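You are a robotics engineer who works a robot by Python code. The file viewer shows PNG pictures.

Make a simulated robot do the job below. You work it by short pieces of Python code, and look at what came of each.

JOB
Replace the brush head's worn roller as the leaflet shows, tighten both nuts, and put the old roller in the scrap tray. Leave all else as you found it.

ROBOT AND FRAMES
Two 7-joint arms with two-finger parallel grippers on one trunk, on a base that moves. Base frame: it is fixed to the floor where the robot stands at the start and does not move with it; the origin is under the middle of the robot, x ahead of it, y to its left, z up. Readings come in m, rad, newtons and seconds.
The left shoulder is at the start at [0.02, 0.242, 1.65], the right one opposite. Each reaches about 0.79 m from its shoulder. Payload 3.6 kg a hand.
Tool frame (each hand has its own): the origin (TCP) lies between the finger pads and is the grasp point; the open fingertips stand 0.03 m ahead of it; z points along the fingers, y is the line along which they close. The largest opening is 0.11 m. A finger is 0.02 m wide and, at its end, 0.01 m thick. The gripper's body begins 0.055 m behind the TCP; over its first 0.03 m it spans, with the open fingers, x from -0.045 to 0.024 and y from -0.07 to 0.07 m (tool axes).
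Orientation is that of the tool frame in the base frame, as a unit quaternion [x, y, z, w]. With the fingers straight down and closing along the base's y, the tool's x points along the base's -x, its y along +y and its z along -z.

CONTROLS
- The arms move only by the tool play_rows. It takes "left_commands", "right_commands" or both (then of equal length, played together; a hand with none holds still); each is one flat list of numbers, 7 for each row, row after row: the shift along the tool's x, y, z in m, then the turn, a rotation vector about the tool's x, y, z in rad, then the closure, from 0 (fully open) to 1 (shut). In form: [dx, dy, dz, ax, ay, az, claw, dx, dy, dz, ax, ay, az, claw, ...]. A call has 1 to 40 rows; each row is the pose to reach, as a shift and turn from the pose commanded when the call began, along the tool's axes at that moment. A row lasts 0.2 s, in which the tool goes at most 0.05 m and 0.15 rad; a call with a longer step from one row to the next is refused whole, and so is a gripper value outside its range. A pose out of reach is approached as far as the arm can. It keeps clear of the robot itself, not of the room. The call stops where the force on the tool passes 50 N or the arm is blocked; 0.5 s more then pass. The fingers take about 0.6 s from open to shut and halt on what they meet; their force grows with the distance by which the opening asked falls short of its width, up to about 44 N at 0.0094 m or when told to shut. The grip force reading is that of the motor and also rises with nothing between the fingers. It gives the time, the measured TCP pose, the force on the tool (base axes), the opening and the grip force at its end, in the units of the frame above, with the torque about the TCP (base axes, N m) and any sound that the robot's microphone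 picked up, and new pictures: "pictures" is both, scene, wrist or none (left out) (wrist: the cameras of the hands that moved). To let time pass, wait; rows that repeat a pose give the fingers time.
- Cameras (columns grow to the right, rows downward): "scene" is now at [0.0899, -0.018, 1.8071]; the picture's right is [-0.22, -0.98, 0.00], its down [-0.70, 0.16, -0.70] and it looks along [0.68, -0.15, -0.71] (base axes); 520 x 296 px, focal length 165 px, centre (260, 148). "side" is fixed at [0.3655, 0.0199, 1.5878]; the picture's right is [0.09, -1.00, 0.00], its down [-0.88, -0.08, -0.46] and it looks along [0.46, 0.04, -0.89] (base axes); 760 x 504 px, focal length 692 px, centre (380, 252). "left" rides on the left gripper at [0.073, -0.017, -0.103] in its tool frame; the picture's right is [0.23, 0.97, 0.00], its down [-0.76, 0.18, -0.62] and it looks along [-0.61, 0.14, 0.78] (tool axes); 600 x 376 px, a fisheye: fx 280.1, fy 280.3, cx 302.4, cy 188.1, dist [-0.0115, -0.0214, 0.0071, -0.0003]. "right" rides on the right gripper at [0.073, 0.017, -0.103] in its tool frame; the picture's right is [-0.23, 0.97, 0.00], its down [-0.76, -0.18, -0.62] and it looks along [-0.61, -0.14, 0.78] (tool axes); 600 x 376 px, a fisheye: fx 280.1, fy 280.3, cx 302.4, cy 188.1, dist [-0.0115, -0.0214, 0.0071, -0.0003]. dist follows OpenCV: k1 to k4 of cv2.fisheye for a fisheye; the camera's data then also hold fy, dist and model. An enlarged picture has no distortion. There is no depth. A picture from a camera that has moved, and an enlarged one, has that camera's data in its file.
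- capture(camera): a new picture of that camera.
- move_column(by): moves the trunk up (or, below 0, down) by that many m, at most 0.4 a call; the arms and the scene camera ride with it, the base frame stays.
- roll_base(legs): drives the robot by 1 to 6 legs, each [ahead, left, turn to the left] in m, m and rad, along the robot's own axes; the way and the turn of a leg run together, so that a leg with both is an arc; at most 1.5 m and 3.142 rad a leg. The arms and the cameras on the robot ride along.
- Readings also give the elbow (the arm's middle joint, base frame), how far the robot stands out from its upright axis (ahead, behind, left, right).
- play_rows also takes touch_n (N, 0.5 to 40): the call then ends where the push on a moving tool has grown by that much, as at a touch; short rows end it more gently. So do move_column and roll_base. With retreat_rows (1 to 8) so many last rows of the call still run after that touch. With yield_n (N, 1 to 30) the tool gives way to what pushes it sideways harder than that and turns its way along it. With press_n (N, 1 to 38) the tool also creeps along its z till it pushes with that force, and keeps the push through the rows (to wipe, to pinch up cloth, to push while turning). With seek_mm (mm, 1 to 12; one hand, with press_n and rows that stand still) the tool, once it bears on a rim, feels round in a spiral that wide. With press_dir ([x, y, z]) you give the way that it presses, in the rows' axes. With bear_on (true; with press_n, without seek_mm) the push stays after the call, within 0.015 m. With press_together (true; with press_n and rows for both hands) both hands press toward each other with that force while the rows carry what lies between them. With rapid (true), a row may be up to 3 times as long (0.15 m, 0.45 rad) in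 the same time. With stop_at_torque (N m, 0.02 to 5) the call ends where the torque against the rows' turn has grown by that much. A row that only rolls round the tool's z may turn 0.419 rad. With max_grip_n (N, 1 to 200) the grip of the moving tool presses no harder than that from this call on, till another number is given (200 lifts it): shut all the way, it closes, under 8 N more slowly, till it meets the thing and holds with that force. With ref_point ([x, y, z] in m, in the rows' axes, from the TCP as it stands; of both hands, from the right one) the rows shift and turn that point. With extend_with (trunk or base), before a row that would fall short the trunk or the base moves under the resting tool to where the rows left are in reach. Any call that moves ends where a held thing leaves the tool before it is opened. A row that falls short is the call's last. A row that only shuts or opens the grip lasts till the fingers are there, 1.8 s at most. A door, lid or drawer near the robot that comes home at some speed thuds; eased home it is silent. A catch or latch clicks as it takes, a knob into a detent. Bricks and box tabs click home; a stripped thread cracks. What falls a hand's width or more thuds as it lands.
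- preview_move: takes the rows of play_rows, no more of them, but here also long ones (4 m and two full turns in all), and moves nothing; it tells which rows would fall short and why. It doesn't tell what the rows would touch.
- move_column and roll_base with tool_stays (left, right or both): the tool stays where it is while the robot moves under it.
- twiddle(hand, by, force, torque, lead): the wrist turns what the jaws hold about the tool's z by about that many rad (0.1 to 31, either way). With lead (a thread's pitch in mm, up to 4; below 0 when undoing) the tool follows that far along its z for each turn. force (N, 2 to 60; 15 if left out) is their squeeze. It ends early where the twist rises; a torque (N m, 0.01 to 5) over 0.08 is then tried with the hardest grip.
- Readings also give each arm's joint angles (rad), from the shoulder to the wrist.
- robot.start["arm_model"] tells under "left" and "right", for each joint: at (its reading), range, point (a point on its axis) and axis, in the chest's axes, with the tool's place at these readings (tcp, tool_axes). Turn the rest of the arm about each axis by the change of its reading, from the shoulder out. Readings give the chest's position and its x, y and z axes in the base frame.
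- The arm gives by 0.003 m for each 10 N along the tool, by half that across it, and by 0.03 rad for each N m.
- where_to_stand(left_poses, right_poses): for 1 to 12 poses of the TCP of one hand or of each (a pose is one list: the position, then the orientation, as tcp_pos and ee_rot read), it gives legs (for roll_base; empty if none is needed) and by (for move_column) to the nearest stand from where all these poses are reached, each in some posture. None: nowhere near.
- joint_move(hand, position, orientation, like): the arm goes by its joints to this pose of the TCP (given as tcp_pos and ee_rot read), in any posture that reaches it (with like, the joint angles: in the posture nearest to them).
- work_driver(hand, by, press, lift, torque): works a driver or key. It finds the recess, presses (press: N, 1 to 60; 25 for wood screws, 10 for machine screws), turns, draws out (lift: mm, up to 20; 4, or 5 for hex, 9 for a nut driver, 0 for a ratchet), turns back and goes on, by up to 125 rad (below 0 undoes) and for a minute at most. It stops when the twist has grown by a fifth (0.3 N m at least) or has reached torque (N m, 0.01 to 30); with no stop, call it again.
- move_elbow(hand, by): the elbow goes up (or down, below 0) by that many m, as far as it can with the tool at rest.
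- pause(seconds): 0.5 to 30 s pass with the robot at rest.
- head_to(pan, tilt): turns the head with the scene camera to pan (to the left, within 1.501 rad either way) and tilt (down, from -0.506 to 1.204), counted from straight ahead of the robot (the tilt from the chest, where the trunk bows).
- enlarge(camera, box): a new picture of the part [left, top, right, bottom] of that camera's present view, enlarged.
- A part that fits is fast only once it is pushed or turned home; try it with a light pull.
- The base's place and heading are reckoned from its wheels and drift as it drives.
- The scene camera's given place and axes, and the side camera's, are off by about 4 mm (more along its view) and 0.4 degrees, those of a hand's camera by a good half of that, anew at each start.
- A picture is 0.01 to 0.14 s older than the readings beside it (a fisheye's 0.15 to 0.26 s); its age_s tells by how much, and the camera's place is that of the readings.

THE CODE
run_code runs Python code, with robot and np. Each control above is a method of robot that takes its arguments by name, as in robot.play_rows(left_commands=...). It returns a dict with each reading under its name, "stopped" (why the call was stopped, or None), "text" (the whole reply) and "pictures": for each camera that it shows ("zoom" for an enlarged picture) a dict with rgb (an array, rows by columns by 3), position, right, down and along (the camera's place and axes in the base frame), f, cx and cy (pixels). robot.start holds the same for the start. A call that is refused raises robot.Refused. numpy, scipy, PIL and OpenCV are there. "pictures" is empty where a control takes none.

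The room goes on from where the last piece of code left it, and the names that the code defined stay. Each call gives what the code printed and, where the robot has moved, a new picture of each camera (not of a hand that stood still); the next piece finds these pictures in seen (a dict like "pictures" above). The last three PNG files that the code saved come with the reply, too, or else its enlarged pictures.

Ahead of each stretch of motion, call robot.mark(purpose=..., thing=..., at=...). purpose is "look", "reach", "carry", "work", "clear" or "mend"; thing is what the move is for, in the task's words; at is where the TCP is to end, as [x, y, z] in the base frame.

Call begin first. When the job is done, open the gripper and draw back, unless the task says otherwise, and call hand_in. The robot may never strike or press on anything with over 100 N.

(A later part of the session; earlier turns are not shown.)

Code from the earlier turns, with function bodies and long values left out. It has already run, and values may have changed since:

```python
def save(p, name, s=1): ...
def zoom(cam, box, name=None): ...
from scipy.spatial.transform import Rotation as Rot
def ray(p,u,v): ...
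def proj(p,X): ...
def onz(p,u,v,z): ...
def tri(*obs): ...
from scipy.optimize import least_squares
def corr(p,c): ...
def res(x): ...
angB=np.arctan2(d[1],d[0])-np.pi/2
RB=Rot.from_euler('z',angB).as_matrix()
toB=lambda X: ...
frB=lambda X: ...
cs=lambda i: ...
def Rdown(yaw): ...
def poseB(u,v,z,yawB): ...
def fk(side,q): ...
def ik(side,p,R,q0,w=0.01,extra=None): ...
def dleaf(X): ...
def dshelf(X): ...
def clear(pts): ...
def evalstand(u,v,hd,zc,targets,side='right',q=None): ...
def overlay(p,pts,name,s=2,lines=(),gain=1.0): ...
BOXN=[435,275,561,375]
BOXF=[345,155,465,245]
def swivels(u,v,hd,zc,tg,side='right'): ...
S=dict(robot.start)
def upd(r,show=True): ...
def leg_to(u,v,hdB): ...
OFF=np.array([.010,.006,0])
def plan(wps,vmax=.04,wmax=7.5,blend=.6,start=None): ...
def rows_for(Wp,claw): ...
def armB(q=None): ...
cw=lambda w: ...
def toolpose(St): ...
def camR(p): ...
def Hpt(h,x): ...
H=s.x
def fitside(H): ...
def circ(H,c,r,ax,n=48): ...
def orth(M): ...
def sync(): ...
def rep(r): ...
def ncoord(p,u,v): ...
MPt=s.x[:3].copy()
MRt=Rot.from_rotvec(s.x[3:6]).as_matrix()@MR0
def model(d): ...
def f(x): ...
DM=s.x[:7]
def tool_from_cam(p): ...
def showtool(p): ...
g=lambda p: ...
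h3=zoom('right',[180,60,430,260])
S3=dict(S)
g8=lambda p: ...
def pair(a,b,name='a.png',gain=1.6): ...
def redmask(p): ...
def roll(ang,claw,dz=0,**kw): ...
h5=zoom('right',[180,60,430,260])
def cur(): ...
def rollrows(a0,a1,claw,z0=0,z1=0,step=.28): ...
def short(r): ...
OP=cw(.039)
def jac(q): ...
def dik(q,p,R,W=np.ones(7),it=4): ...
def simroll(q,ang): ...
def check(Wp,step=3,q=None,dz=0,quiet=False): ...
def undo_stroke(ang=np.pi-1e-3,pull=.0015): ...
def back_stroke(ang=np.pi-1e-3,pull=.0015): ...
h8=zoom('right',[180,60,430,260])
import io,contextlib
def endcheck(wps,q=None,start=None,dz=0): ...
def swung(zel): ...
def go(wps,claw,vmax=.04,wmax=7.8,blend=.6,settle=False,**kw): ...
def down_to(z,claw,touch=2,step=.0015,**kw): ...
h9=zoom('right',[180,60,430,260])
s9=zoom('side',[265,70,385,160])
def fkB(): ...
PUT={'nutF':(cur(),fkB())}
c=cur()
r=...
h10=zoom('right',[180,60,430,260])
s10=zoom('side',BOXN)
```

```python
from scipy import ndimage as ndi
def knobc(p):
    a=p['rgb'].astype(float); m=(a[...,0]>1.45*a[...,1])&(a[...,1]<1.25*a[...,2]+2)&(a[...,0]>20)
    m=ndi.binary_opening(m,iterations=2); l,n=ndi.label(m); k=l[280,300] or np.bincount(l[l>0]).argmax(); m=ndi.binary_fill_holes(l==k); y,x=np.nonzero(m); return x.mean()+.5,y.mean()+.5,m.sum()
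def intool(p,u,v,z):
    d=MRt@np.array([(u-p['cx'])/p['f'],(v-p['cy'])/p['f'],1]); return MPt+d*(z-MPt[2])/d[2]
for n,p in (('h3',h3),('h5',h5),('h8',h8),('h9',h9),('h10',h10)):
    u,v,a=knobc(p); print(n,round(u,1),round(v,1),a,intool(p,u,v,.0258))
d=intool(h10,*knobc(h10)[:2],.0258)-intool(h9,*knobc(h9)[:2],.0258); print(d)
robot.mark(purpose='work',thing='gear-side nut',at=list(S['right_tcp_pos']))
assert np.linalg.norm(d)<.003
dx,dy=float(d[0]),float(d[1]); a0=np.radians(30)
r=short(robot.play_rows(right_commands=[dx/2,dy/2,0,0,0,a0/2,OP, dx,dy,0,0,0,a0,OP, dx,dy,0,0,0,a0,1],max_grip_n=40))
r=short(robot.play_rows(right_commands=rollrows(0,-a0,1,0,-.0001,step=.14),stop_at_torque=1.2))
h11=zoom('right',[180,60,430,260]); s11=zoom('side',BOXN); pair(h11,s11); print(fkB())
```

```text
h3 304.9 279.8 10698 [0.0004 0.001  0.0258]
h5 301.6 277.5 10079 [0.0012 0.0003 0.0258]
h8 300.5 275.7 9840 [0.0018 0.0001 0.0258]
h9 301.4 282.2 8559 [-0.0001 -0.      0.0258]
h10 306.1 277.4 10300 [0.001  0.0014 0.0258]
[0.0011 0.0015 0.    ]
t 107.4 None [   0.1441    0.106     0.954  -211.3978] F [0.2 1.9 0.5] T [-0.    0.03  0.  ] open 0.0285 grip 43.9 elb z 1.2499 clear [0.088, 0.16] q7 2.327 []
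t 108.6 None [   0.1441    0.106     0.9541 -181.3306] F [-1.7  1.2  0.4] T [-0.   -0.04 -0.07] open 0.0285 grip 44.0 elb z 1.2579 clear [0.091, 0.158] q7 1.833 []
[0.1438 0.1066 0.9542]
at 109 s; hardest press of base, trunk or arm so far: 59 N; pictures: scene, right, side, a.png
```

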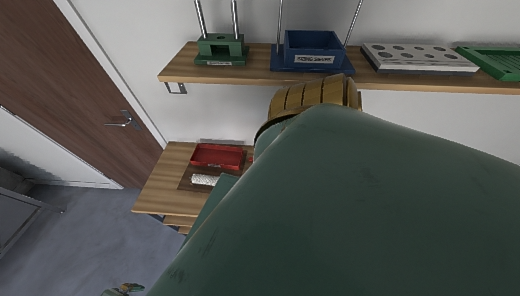

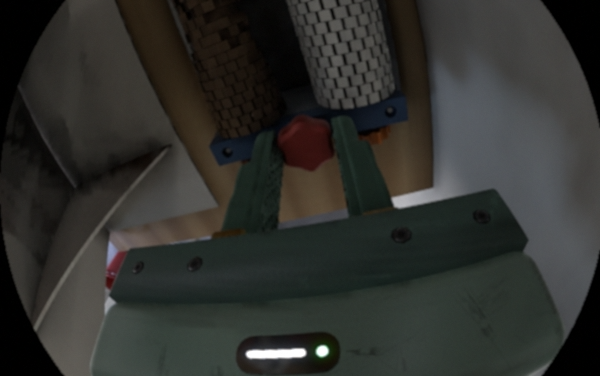

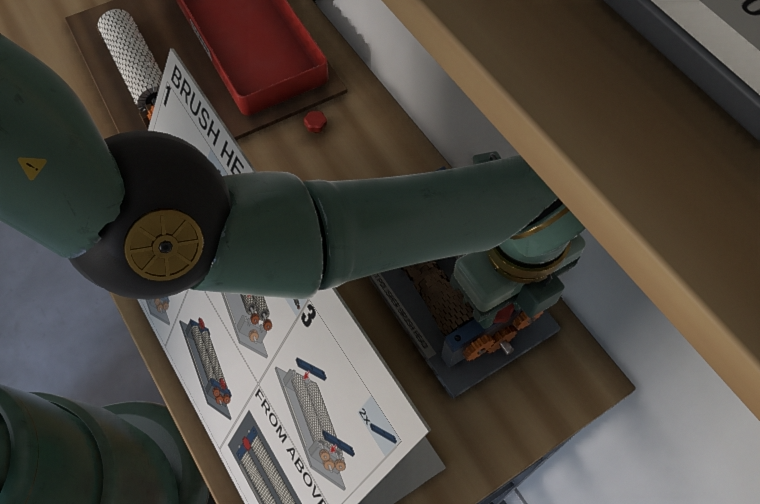

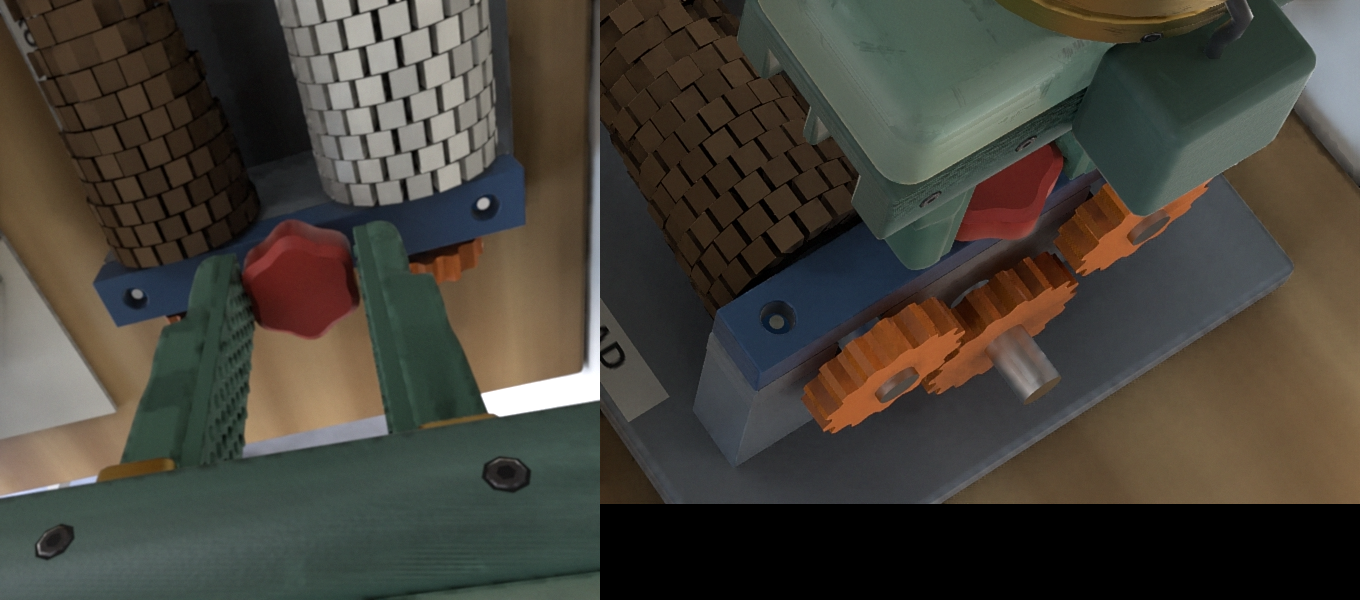

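```python
HP=np.pi-1e-3
r=short(robot.play_rows(right_commands=rollrows(0,-HP,1,0,-.000625,step=.35),max_grip_n=20)); turnsN=.583; pull=0
for k in range(7):
    if r['stopped']: break
    r=back_stroke(pull=pull)
    if r['stopped']: break
    pull=.002 if k==6 else 0
    r=undo_stroke(pull=pull); turnsN+=.5
    if np.linalg.norm(S['right_contact_force'])>10: break
print(turnsN)
h12=zoom('right',[180,60,430,260]); s12=zoom('side',BOXN); pair(h12,s12); print(fkB())
```

```text
t 111.4 None [ 0.1439  0.1059  0.954  -1.1856] F [ 0.2  1.2 -3.3] T [-0.08  0.03  0.04] open 0.0293 grip 23.1 elb z 1.2881 clear [0.109, 0.14] q7 -1.208 []
t 114.5 None [   0.1453    0.1049    0.9552 -181.2217] F [ 0.8 -0.1 -0.1] T [-0.    0.01 -0.01] open 0.0389 grip 0.1 elb z 1.2558 clear [0.091, 0.159] q7 1.845 []
t 118.0 None [ 0.1449  0.1049  0.9556 -1.0768] F [-0.1 -0.2  1.4] T [ 0.02 -0.02  0.02] open 0.0295 grip 16.6 elb z 1.2889 clear [0.111, 0.14] q7 -1.213 []
t 120.5 None [   0.1446    0.1046    0.9564 -181.5483] F [-0.1  0.7  0.8] T [0.01 0.03 0.03] open 0.0394 grip 0.1 elb z 1.2584 clear [0.09, 0.159] q7 1.857 []
t 123.6 None [ 0.145   0.1048  0.9564 -1.0769] F [-0.4 -2.1  1.7] T [-0.    0.01 -0.04] open 0.0292 grip 17.6 elb z 1.2895 clear [0.11, 0.14] q7 -1.199 []
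t 126.3 None [   0.1444    0.1052    0.9563 -181.4395] F [-0.  -0.2 -0.1] T [-0.02  0.07 -0.03] open 0.0393 grip 0.0 elb z 1.2593 clear [0.092, 0.158] q7 1.85 []
t 129.6 None [ 0.1439  0.1057  0.9567 -1.077 ] F [-0.  -2.3 -0.7] T [-0.03  0.06 -0.05] open 0.029 grip 16.3 elb z 1.2879 clear [0.111, 0.14] q7 -1.199 []
t 132.0 None [   0.1434    0.1056    0.9564 -181.4393] F [ 0.4 -0.2  0.5] T [-0.02 -0.01  0.  ] open 0.0391 grip 0.1 elb z 1.2583 clear [0.093, 0.158] q7 1.85 []
t 135.1 None [ 0.1438  0.1057  0.957  -1.3306] F [-1.1 -1.1  0.6] T [-0.08 -0.02 -0.02] open 0.0293 grip 17.1 elb z 1.2885 clear [0.112, 0.138] q7 -1.197 []
t 137.7 None [   0.1458    0.1055    0.9575 -181.6935] F [0.4 0.2 0.7] T [ 0.02 -0.   -0.04] open 0.0392 grip 0.1 elb z 1.2597 clear [0.095, 0.157] q7 1.871 []
t 141.0 None [ 0.1457  0.1057  0.9575 -1.4394] F [-0.4  0.7 -0.5] T [-0.02  0.04 -0.02] open 0.0295 grip 17.3 elb z 1.2883 clear [0.113, 0.139] q7 -1.187 []
t 143.2 None [   0.1453    0.1056    0.9578 -181.4395] F [ 0.4 -0.  -0.9] T [-0.04 -0.02  0.02] open 0.0392 grip 0.1 elb z 1.2603 clear [0.094, 0.159] q7 1.859 []
t 146.4 None [ 0.1443  0.1057  0.9579 -1.1857] F [ 0.2 -0.2  1. ] T [-0.03 -0.05 -0.04] open 0.0295 grip 16.9 elb z 1.2911 clear [0.113, 0.139] q7 -1.196 []
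t 149.1 None [   0.1441    0.1056    0.9576 -181.3306] F [-0.6 -0.8  0.6] T [ 0.   -0.01 -0.01] open 0.039 grip 0.1 elb z 1.2591 clear [0.094, 0.158] q7 1.873 []
t 152.4 None [ 0.1441  0.1045  0.9609 -1.3306] F [ 0.3 -0.2 -0.8] T [-0.    0.03  0.01] open 0.0293 grip 17.5 elb z 1.2934 clear [0.115, 0.138] q7 -1.173 []
4.083
[0.1455 0.1047 0.9609]
at 152 s; hardest press of base, trunk or arm so far: 59 N; pictures: scene, right, side, a.png
```

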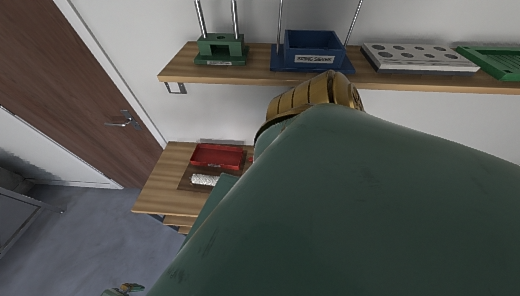

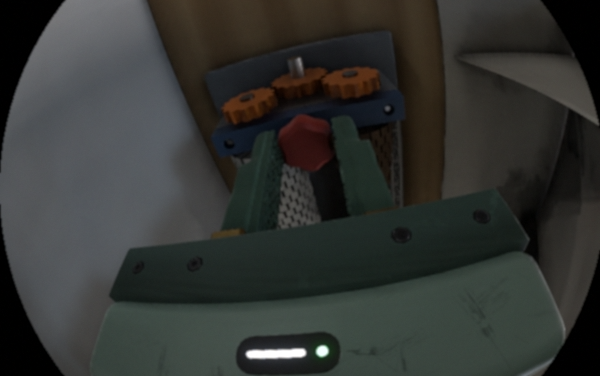

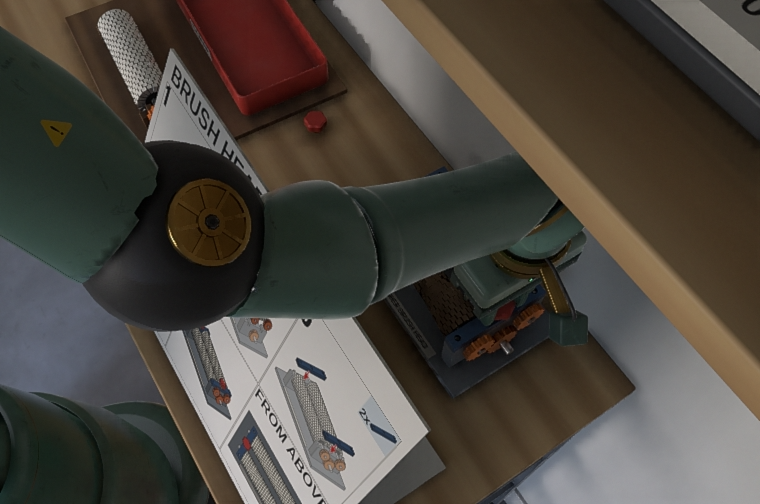

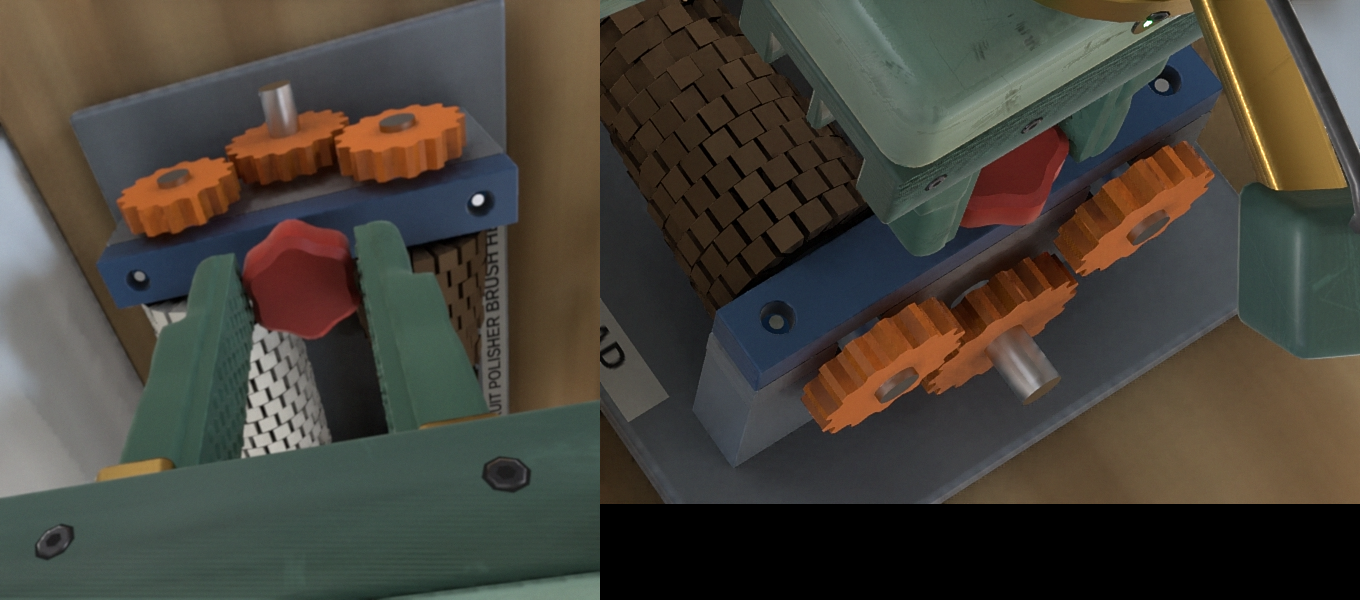

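```python
robot.mark(purpose='carry',thing='gear-side nut',at=frB([.468,.112,.881]).tolist())
rows=[]
for z in (.0015,.003,.005,.009,.014,.019): rows+=[0,0,-z,0,0,0,1]
r=short(robot.play_rows(right_commands=rows,touch_n=3))
h13=zoom('right',[180,60,430,260]); s13=zoom('side',BOXN); pair(h13,s13); print(knobc(h12),knobc(h13))
if not r['stopped'] and S['right_opening']>.027 and abs(knobc(h13)[1]-knobc(h12)[1])<6:
    r=go([[.19,.106,.995,-1.3],[.42,.111,.995,-1.3],[.468,.112,.95,-1.3],[.468,.112,.885,-1.3]],1)
    if not r['stopped']: r=down_to(.877,1)
    PUT['nutN']=(cur(),fkB()); print(PUT)
```

```text
t 154.0 None [ 0.1439  0.1054  0.9803 -1.3306] F [ 0.4  0.2 -0.3] T [-0.04 -0.03 -0.01] open 0.0293 grip 17.4 elb z 1.2955 clear [0.126, 0.137] q7 -1.108 []
(np.float64(300.95899761336517), np.float64(279.6651551312649), np.int64(10475)) (np.float64(301.28406119879924), np.float64(279.89004551176527), np.int64(10327))
t 157.0 None [ 0.4687  0.1111  0.8845 -1.3306] F [-0.5 -0.3  0.4] T [0. 0. 0.] open 0.0293 grip 17.0 elb z 1.2442 clear [0.067, 0.136] q7 -0.627 []
t 158.6 stopped in row 5 (right hand): the force on the tool changed by as much as was asked; the commanded pose now lies on the row's line, as far along as the tool got [ 0.4691  0.1121  0.8792 -1.3307] F [0.2 1.  0.9] T [ 0.   -0.01  0.  ] open 0.0293 grip 17.3 elb z 1.2446 clear [0.067, 0.134] q7 -0.66 []
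{'nutF': (array([ 0.5085,  0.1186,  0.8807, -1.3306]), array([0.5082, 0.118 , 0.8808])), 'nutN': (array([ 0.4691,  0.1121,  0.8792, -1.3307]), array([0.4685, 0.1119, 0.8797]))}
at 159 s; hardest press of base, trunk or arm so far: 59 N; pictures: scene, right, side, a.png
```

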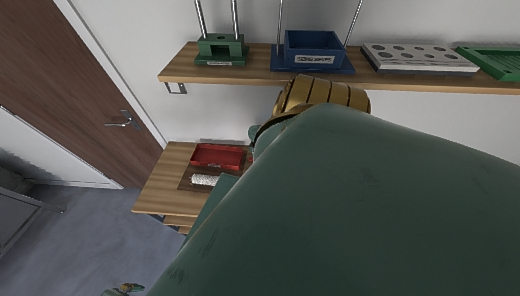

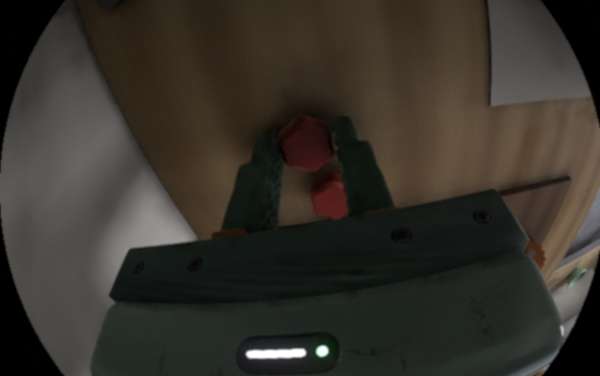

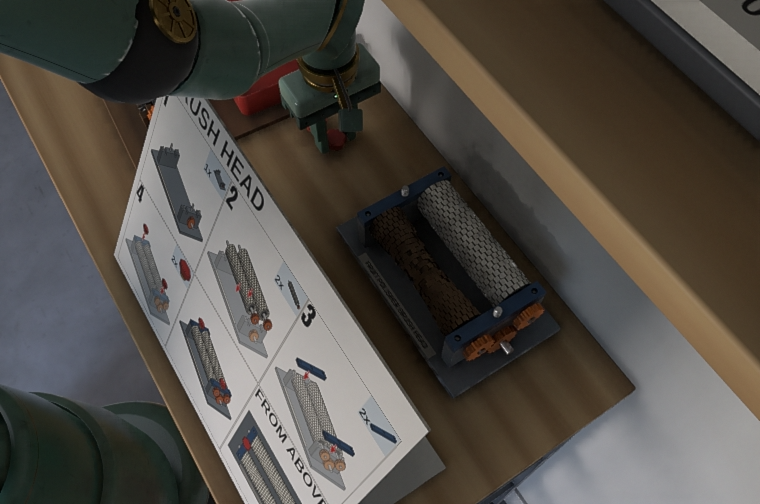

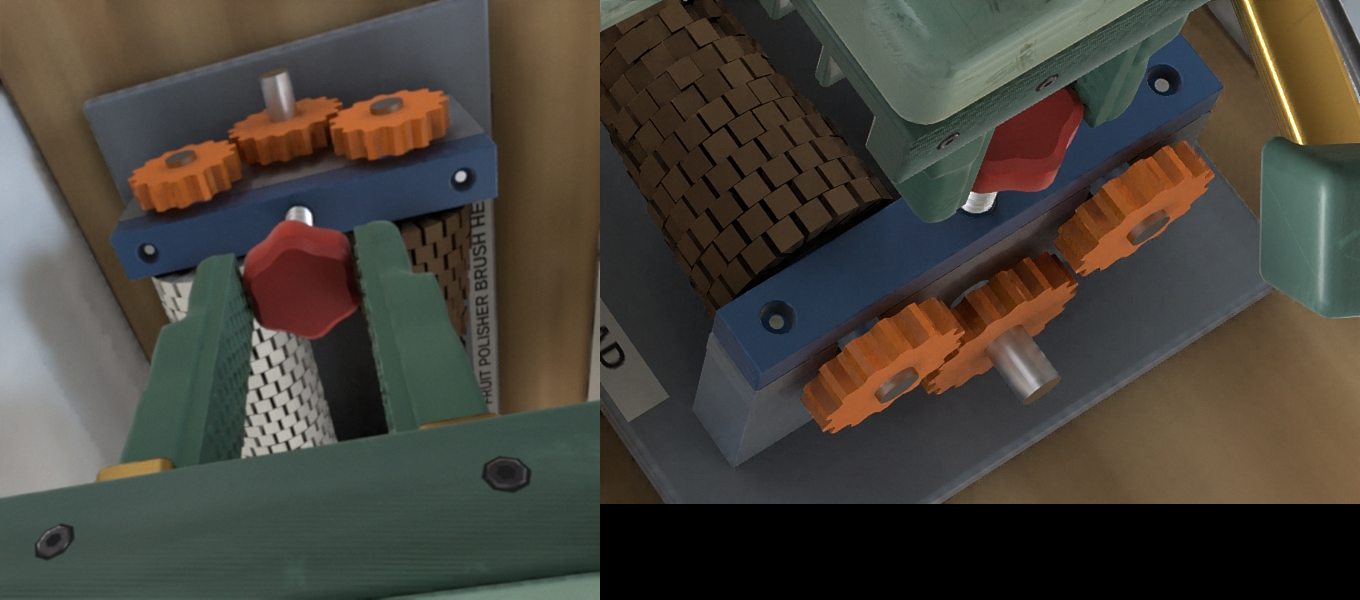

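```python
robot.mark(purpose='clear',thing='gear-side nut',at=frB([.468,.112,.93]).tolist())
r=short(robot.play_rows(right_commands=[0,0,0,0,0,0,OP]))
robot.mark(purpose='reach',thing='far bearing cap',at=frB([.3203,.1045,.935]).tolist())
c=cur(); wps=[[c[0],c[1],.925,-1.3],[.42,.109,.985,-35],[.3203,.1045,.985,-88],[.3203,.1045,.947,-90.4]]
n=len(plan(wps))+1; cl=np.interp(np.arange(n),[0,4,n-5,n],[OP,OP,cw(.027),cw(.027)])
r=go(wps,cl,settle=True)
HB=[130,20,470,260]
h14=zoom('right',HB); S14=dict(S); s14=zoom('side',BOXF); pair(h14,s14); print(fkB())
```

```text
t 159.3 None [ 0.4697  0.1133  0.88   -1.3307] F [-0.3  0.2 -0.1] T [-0.02 -0.01 -0.02] open 0.0392 grip 0.1 elb z 1.2425 clear [0.066, 0.135] q7 -0.654 []
t 162.9 None [  0.319    0.1035   0.9474 -90.3719] F [-0.1  0.3 -0.5] T [ 0.01 -0.01 -0.01] open 0.0275 grip 0.0 elb z 1.2335 clear [0.076, 0.169] q7 0.78 []
[0.3183 0.1044 0.947 ]
at 163 s; hardest press of base, trunk or arm so far: 59 N; pictures: scene, right, side, a.png
```

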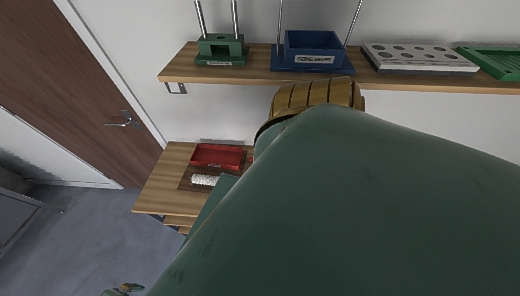

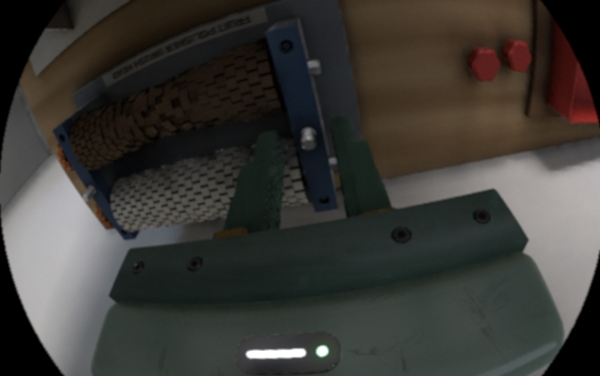

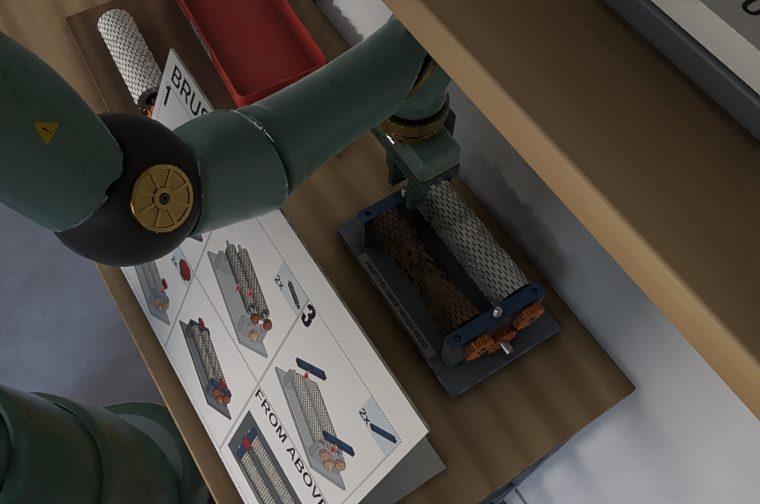

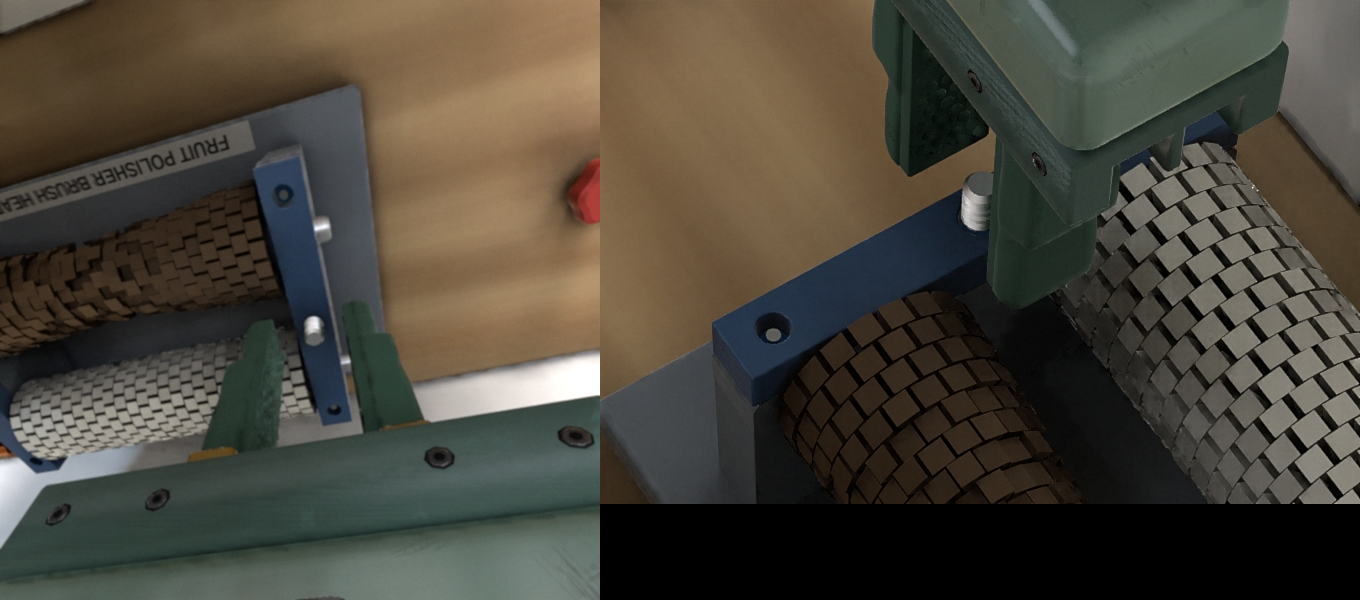

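```python
CB=[225,15,385,215]
h15=zoom('right',CB)
def camfk(p,St=None):
    St=St or S; A=orth(np.array(St['chest axes'])); t,R,_=fk('right',St['right_joint angles']); t=A.T@t+St['chest position']; R=A.T@R
    q=dict(p); q['position']=t+R@MPt; Rc=R@MRt; q['right'],q['down'],q['along']=Rc.T; return q
H0=H.copy(); H=np.array([.2323,.1052,.9115,-.007]); M=model(DM)
def capoutline(e): return [Hpt(H,M[k]) for k in ('co'+e+'f','ci'+e+'f','ci'+e+'b','co'+e+'b','co'+e+'f')]
overlay(camfk(h15),[Hpt(H,M[k]) for k in ('hFf','hFb','pFf')]+[Hpt(H,(.088,0,0))],'a.png',gain=1.6)
print(RB.T@tool_from_cam(camfk(h15))[1][:,2])
```

```text
[-0.0031  0.0029 -1.    ]
at 163 s; hardest press of base, trunk or arm so far: 59 N; pictures: a.png
```

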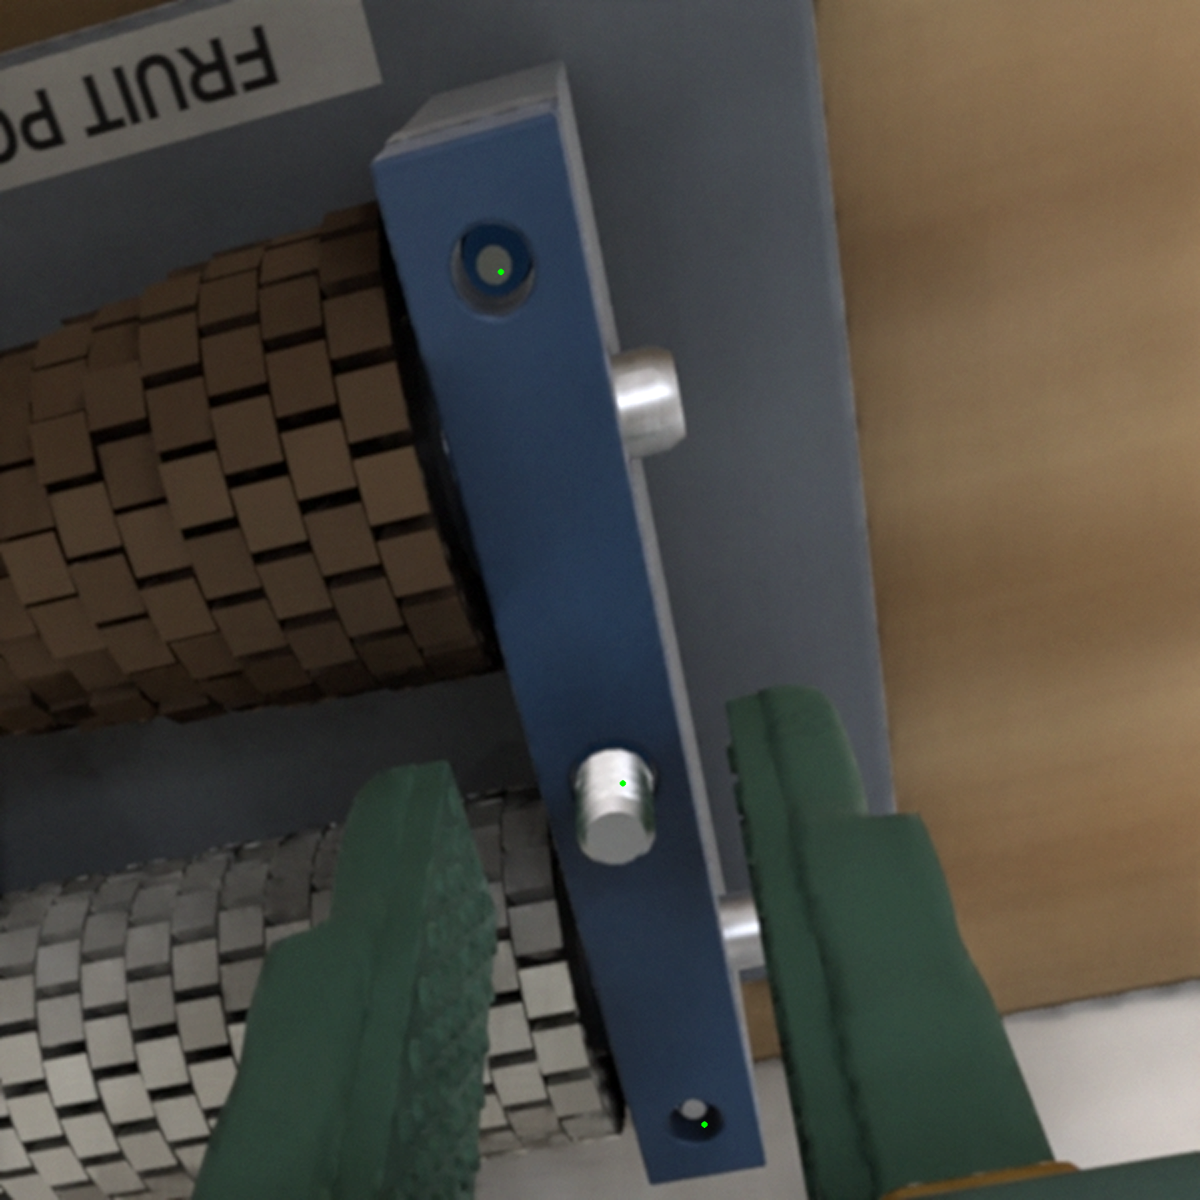

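```python
def fitH(p,obs,St=None,yaw=True):
    c=camfk(p,St)
    s=least_squares(lambda h:np.r_[np.concatenate([proj(c,Hpt(h,M[x] if isinstance(x,str) else x))-np.array([u,v])/2 for x,u,v in obs]),(h[3]-H[3])/.01],H)
    print('H',s.x,np.round(s.fun,1)); return s.x
HF=fitH(h15,[('hFf',493,269),('hFb',696,1120),((.088,0,0),614,780),('coFf',555,110),('ciFf',373,163),('ciFb',650,1184),('coFb',765,1163)])
print('far stud',toB(Hpt(HF,(.088,0,0))))
c=camfk(h15)
def linedist(c,u,v,h,y,z):
    o,d=ray(c,u/2,v/2); a=Hpt(h,(0,y,z)); e=Hpt(h,(1,y,z))-a; n=np.cross(d,e); return abs((o-a)@n)/np.linalg.norm(n)
for y0,z0 in ((.0325,-.017),(.0325,-.016),(.033,-.017)):
    print(y0,z0,[round(linedist(c,u,v,HF,sy*y0,z0),4) for u,v,sy in ((480,672,1),(360,206,1),(520,790,-1),(590,1137,-1),(640,349,1),(655,454,1),(740,894,-1),(745,968,-1))])
_upd=upd
def upd(r,show=True):
    _upd(r,show); S['raw']=S['right_tcp_pos']
    A=orth(np.array(S['chest axes'])); t,R,_=fk('right',S['right_joint angles'])
    S['right_tcp_pos']=(A.T@t+S['chest position']).tolist(); S['right_ee_rot']=Rot.from_matrix(orth(A.T@R)).as_quat().tolist(); return r
upd({},False); print(cur(),S['chest position'],S14['chest position'],S3['chest position'])
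```

```text
H [ 0.2315  0.1061  0.911  -0.0121] [ 0.1 -1.2 -0.4  0.4  0.1 -0.5 -0.4  1.4  0.  -0.3  0.5 -0.5  0.2  0.7
 -0.5]
far stud [0.3195 0.1051 0.911 ]
0.0325 -0.017 [np.float64(0.0227), np.float64(0.0225), np.float64(0.0222), np.float64(0.0242), np.float64(0.0046), np.float64(0.0053), np.float64(0.0036), np.float64(0.0059)]
0.0325 -0.016 [np.float64(0.0224), np.float64(0.0226), np.float64(0.0226), np.float64(0.0235), np.float64(0.0048), np.float64(0.005), np.float64(0.0042), np.float64(0.0053)]
0.033 -0.017 [np.float64(0.0232), np.float64(0.022), np.float64(0.0226), np.float64(0.0238), np.float64(0.0041), np.float64(0.0058), np.float64(0.0041), np.float64(0.0055)]
[  0.3183   0.1044   0.947  -90.4369] [0.4696, 0.5851, 1.4985] [0.4696, 0.5851, 1.4985] [0.4708, 0.5847, 1.5006]
at 163 s; hardest press of base, trunk or arm so far: 59 N; pictures: none, as the robot has not moved
```

```python
H=np.array([.2317,.1055,.911,-.008])
r=go([[.3195,.1051,.943,-90.6],[.3195,.1051,.934,-90.6]],cw(.027),vmax=.005,touch_n=3)
if not r['stopped']:
    r=short(robot.play_rows(right_commands=[0,0,0,0,0,0,1],max_grip_n=25)); PUT['capF0']=cur()
    h16=zoom('right',CB); S16=dict(S)
    robot.mark(purpose='carry',thing='far bearing cap',at=frB([.428,.102,.873]).tolist())
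    c=cur(); r=go([[c[0],c[1],c[2]+.022,c[3]]],1,vmax=.005,touch_n=8)
h17=zoom('right',CB); s17=zoom('side',BOXF); pair(h17,s17)
```

```text
t 164.2 None [  0.3205   0.104    0.9347 -90.5381] F [-0.1  0.1  0.4] T [ 0.01  0.   -0.02] open 0.0275 grip 0.1 elb z 1.2319 clear [0.07, 0.168] q7 0.745 []
t 165.4 None [  0.3207   0.1036   0.9348 -90.4845] F [0.1 0.3 0.7] T [ 0.    0.02 -0.01] open 0.0152 grip 21.3 elb z 1.2319 clear [0.07, 0.168] q7 0.747 []
t 167.3 None [  0.3209   0.1041   0.9564 -90.4394] F [ 0.2  0.5 -1.8] T [-0.01  0.08  0.03] open 0.0152 grip 21.7 elb z 1.2324 clear [0.079, 0.171] q7 0.812 []
at 167 s; hardest press of base, trunk or arm so far: 59 N; pictures: scene, right, side, a.png
```

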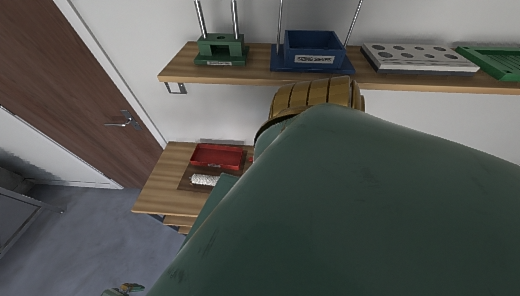

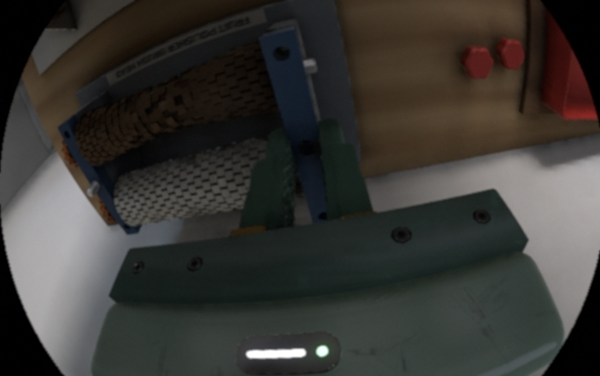

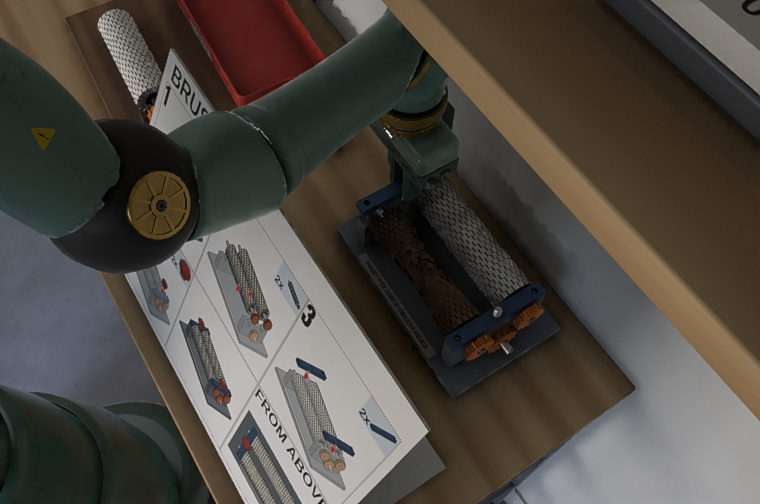

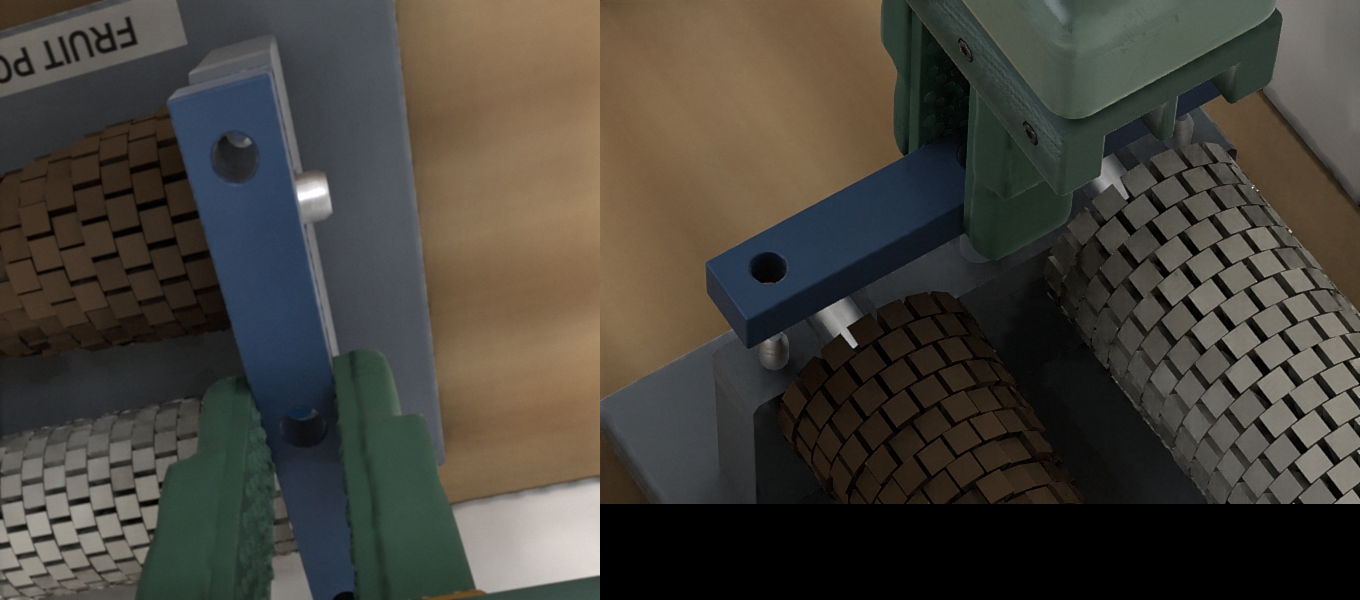

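```python
robot.mark(purpose='carry',thing='far bearing cap',at=frB([.422,.104,.872]).tolist())
c=cur(); r=go([[c[0],c[1],.985,c[3]],[.40,.104,.985,-90.5],[.422,.104,.94,-90.5],[.422,.104,.878,-90.5]],1,vmax=.03,blend=.35)
if not r['stopped']: r=down_to(.869,1)
PUT['capF']=cur()
h18=zoom('right',CB); s18=zoom('side',[290,100,420,200]); pair(h18,s18)
```

```text
t 169.8 None [  0.4223   0.104    0.8788 -90.4909] F [-1.1 -0.6 -0.1] T [ 0.01 -0.01  0.01] open 0.0152 grip 21.2 elb z 1.2335 clear [0.058, 0.144] q7 0.73 []
t 171.6 stopped in row 7 (right hand): the force on the tool changed by as much as was asked; the commanded pose now lies on the row's line, as far along as the tool got [  0.4223   0.1047   0.8723 -90.463 ] F [-0.3  0.6 -1. ] T [-0.03 -0.02 -0.01] open 0.0152 grip 21.8 elb z 1.2374 clear [0.058, 0.141] q7 0.695 []
at 172 s; hardest press of base, trunk or arm so far: 59 N; pictures: scene, right, side, a.png
```

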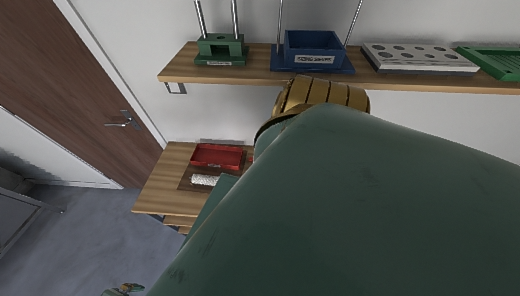

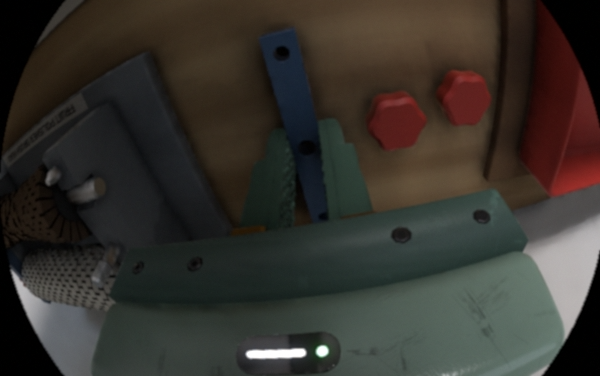

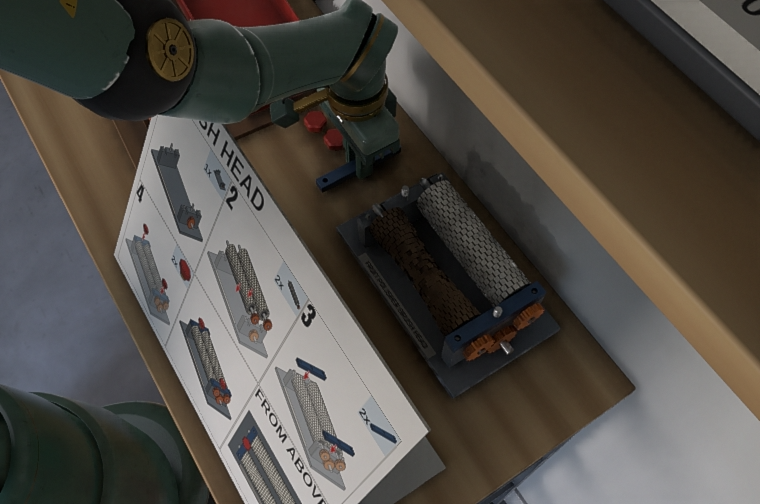

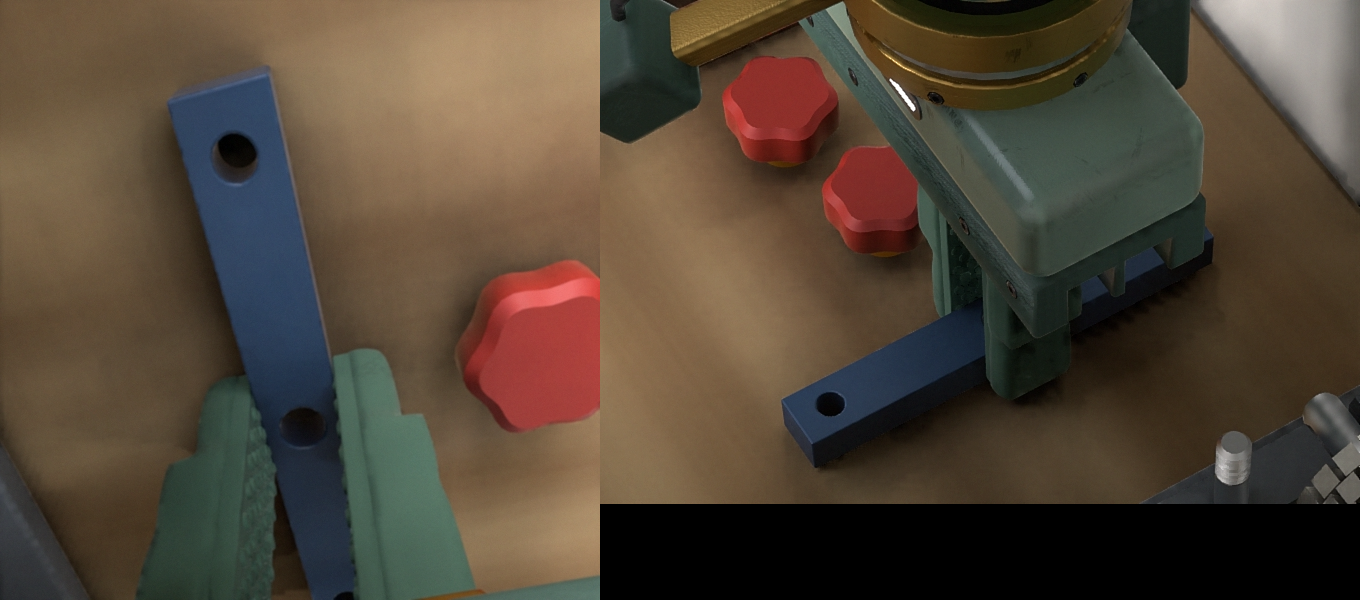

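```python
OC=cw(.025)
robot.mark(purpose='clear',thing='far bearing cap',at=frB([.422,.104,.93]).tolist())
r=short(robot.play_rows(right_commands=[0,0,0,0,0,0,OC]))
robot.mark(purpose='reach',thing='gear-side bearing cap',at=frB([.1442,.106,.935]).tolist())
c=cur(); r=go([[c[0],c[1],.94,-90.5],[.38,.105,.985,-90.5],[.18,.106,.985,-90.5],[.1442,.106,.972,-90.5],[.1442,.106,.947,-90.5]],OC,settle=True,blend=.4)
h19=zoom('right',CB); S19=dict(S); print(cur())
overlay(camfk(h19),[Hpt(H,M[k]) for k in ('hNf','hNb','coNf','ciNf')]+[Hpt(H,(-.088,0,0))],'a.png',gain=1.6)
```

```text
t 172.2 None [  0.4221   0.1044   0.8721 -90.5185] F [ 0.4 -0.8 -0.2] T [-0.04  0.   -0.01] open 0.025 grip 0.0 elb z 1.2423 clear [0.058, 0.14] q7 0.691 []
t 175.0 None [  0.1447   0.1053   0.9474 -90.4223] F [ 0.5 -0.7  0.4] T [0.02 0.02 0.03] open 0.025 grip 0.0 elb z 1.2704 clear [0.096, 0.149] q7 0.284 []
[  0.1447   0.1053   0.9474 -90.4223]
at 175 s; hardest press of base, trunk or arm so far: 59 N; pictures: scene, right, side, a.png
```

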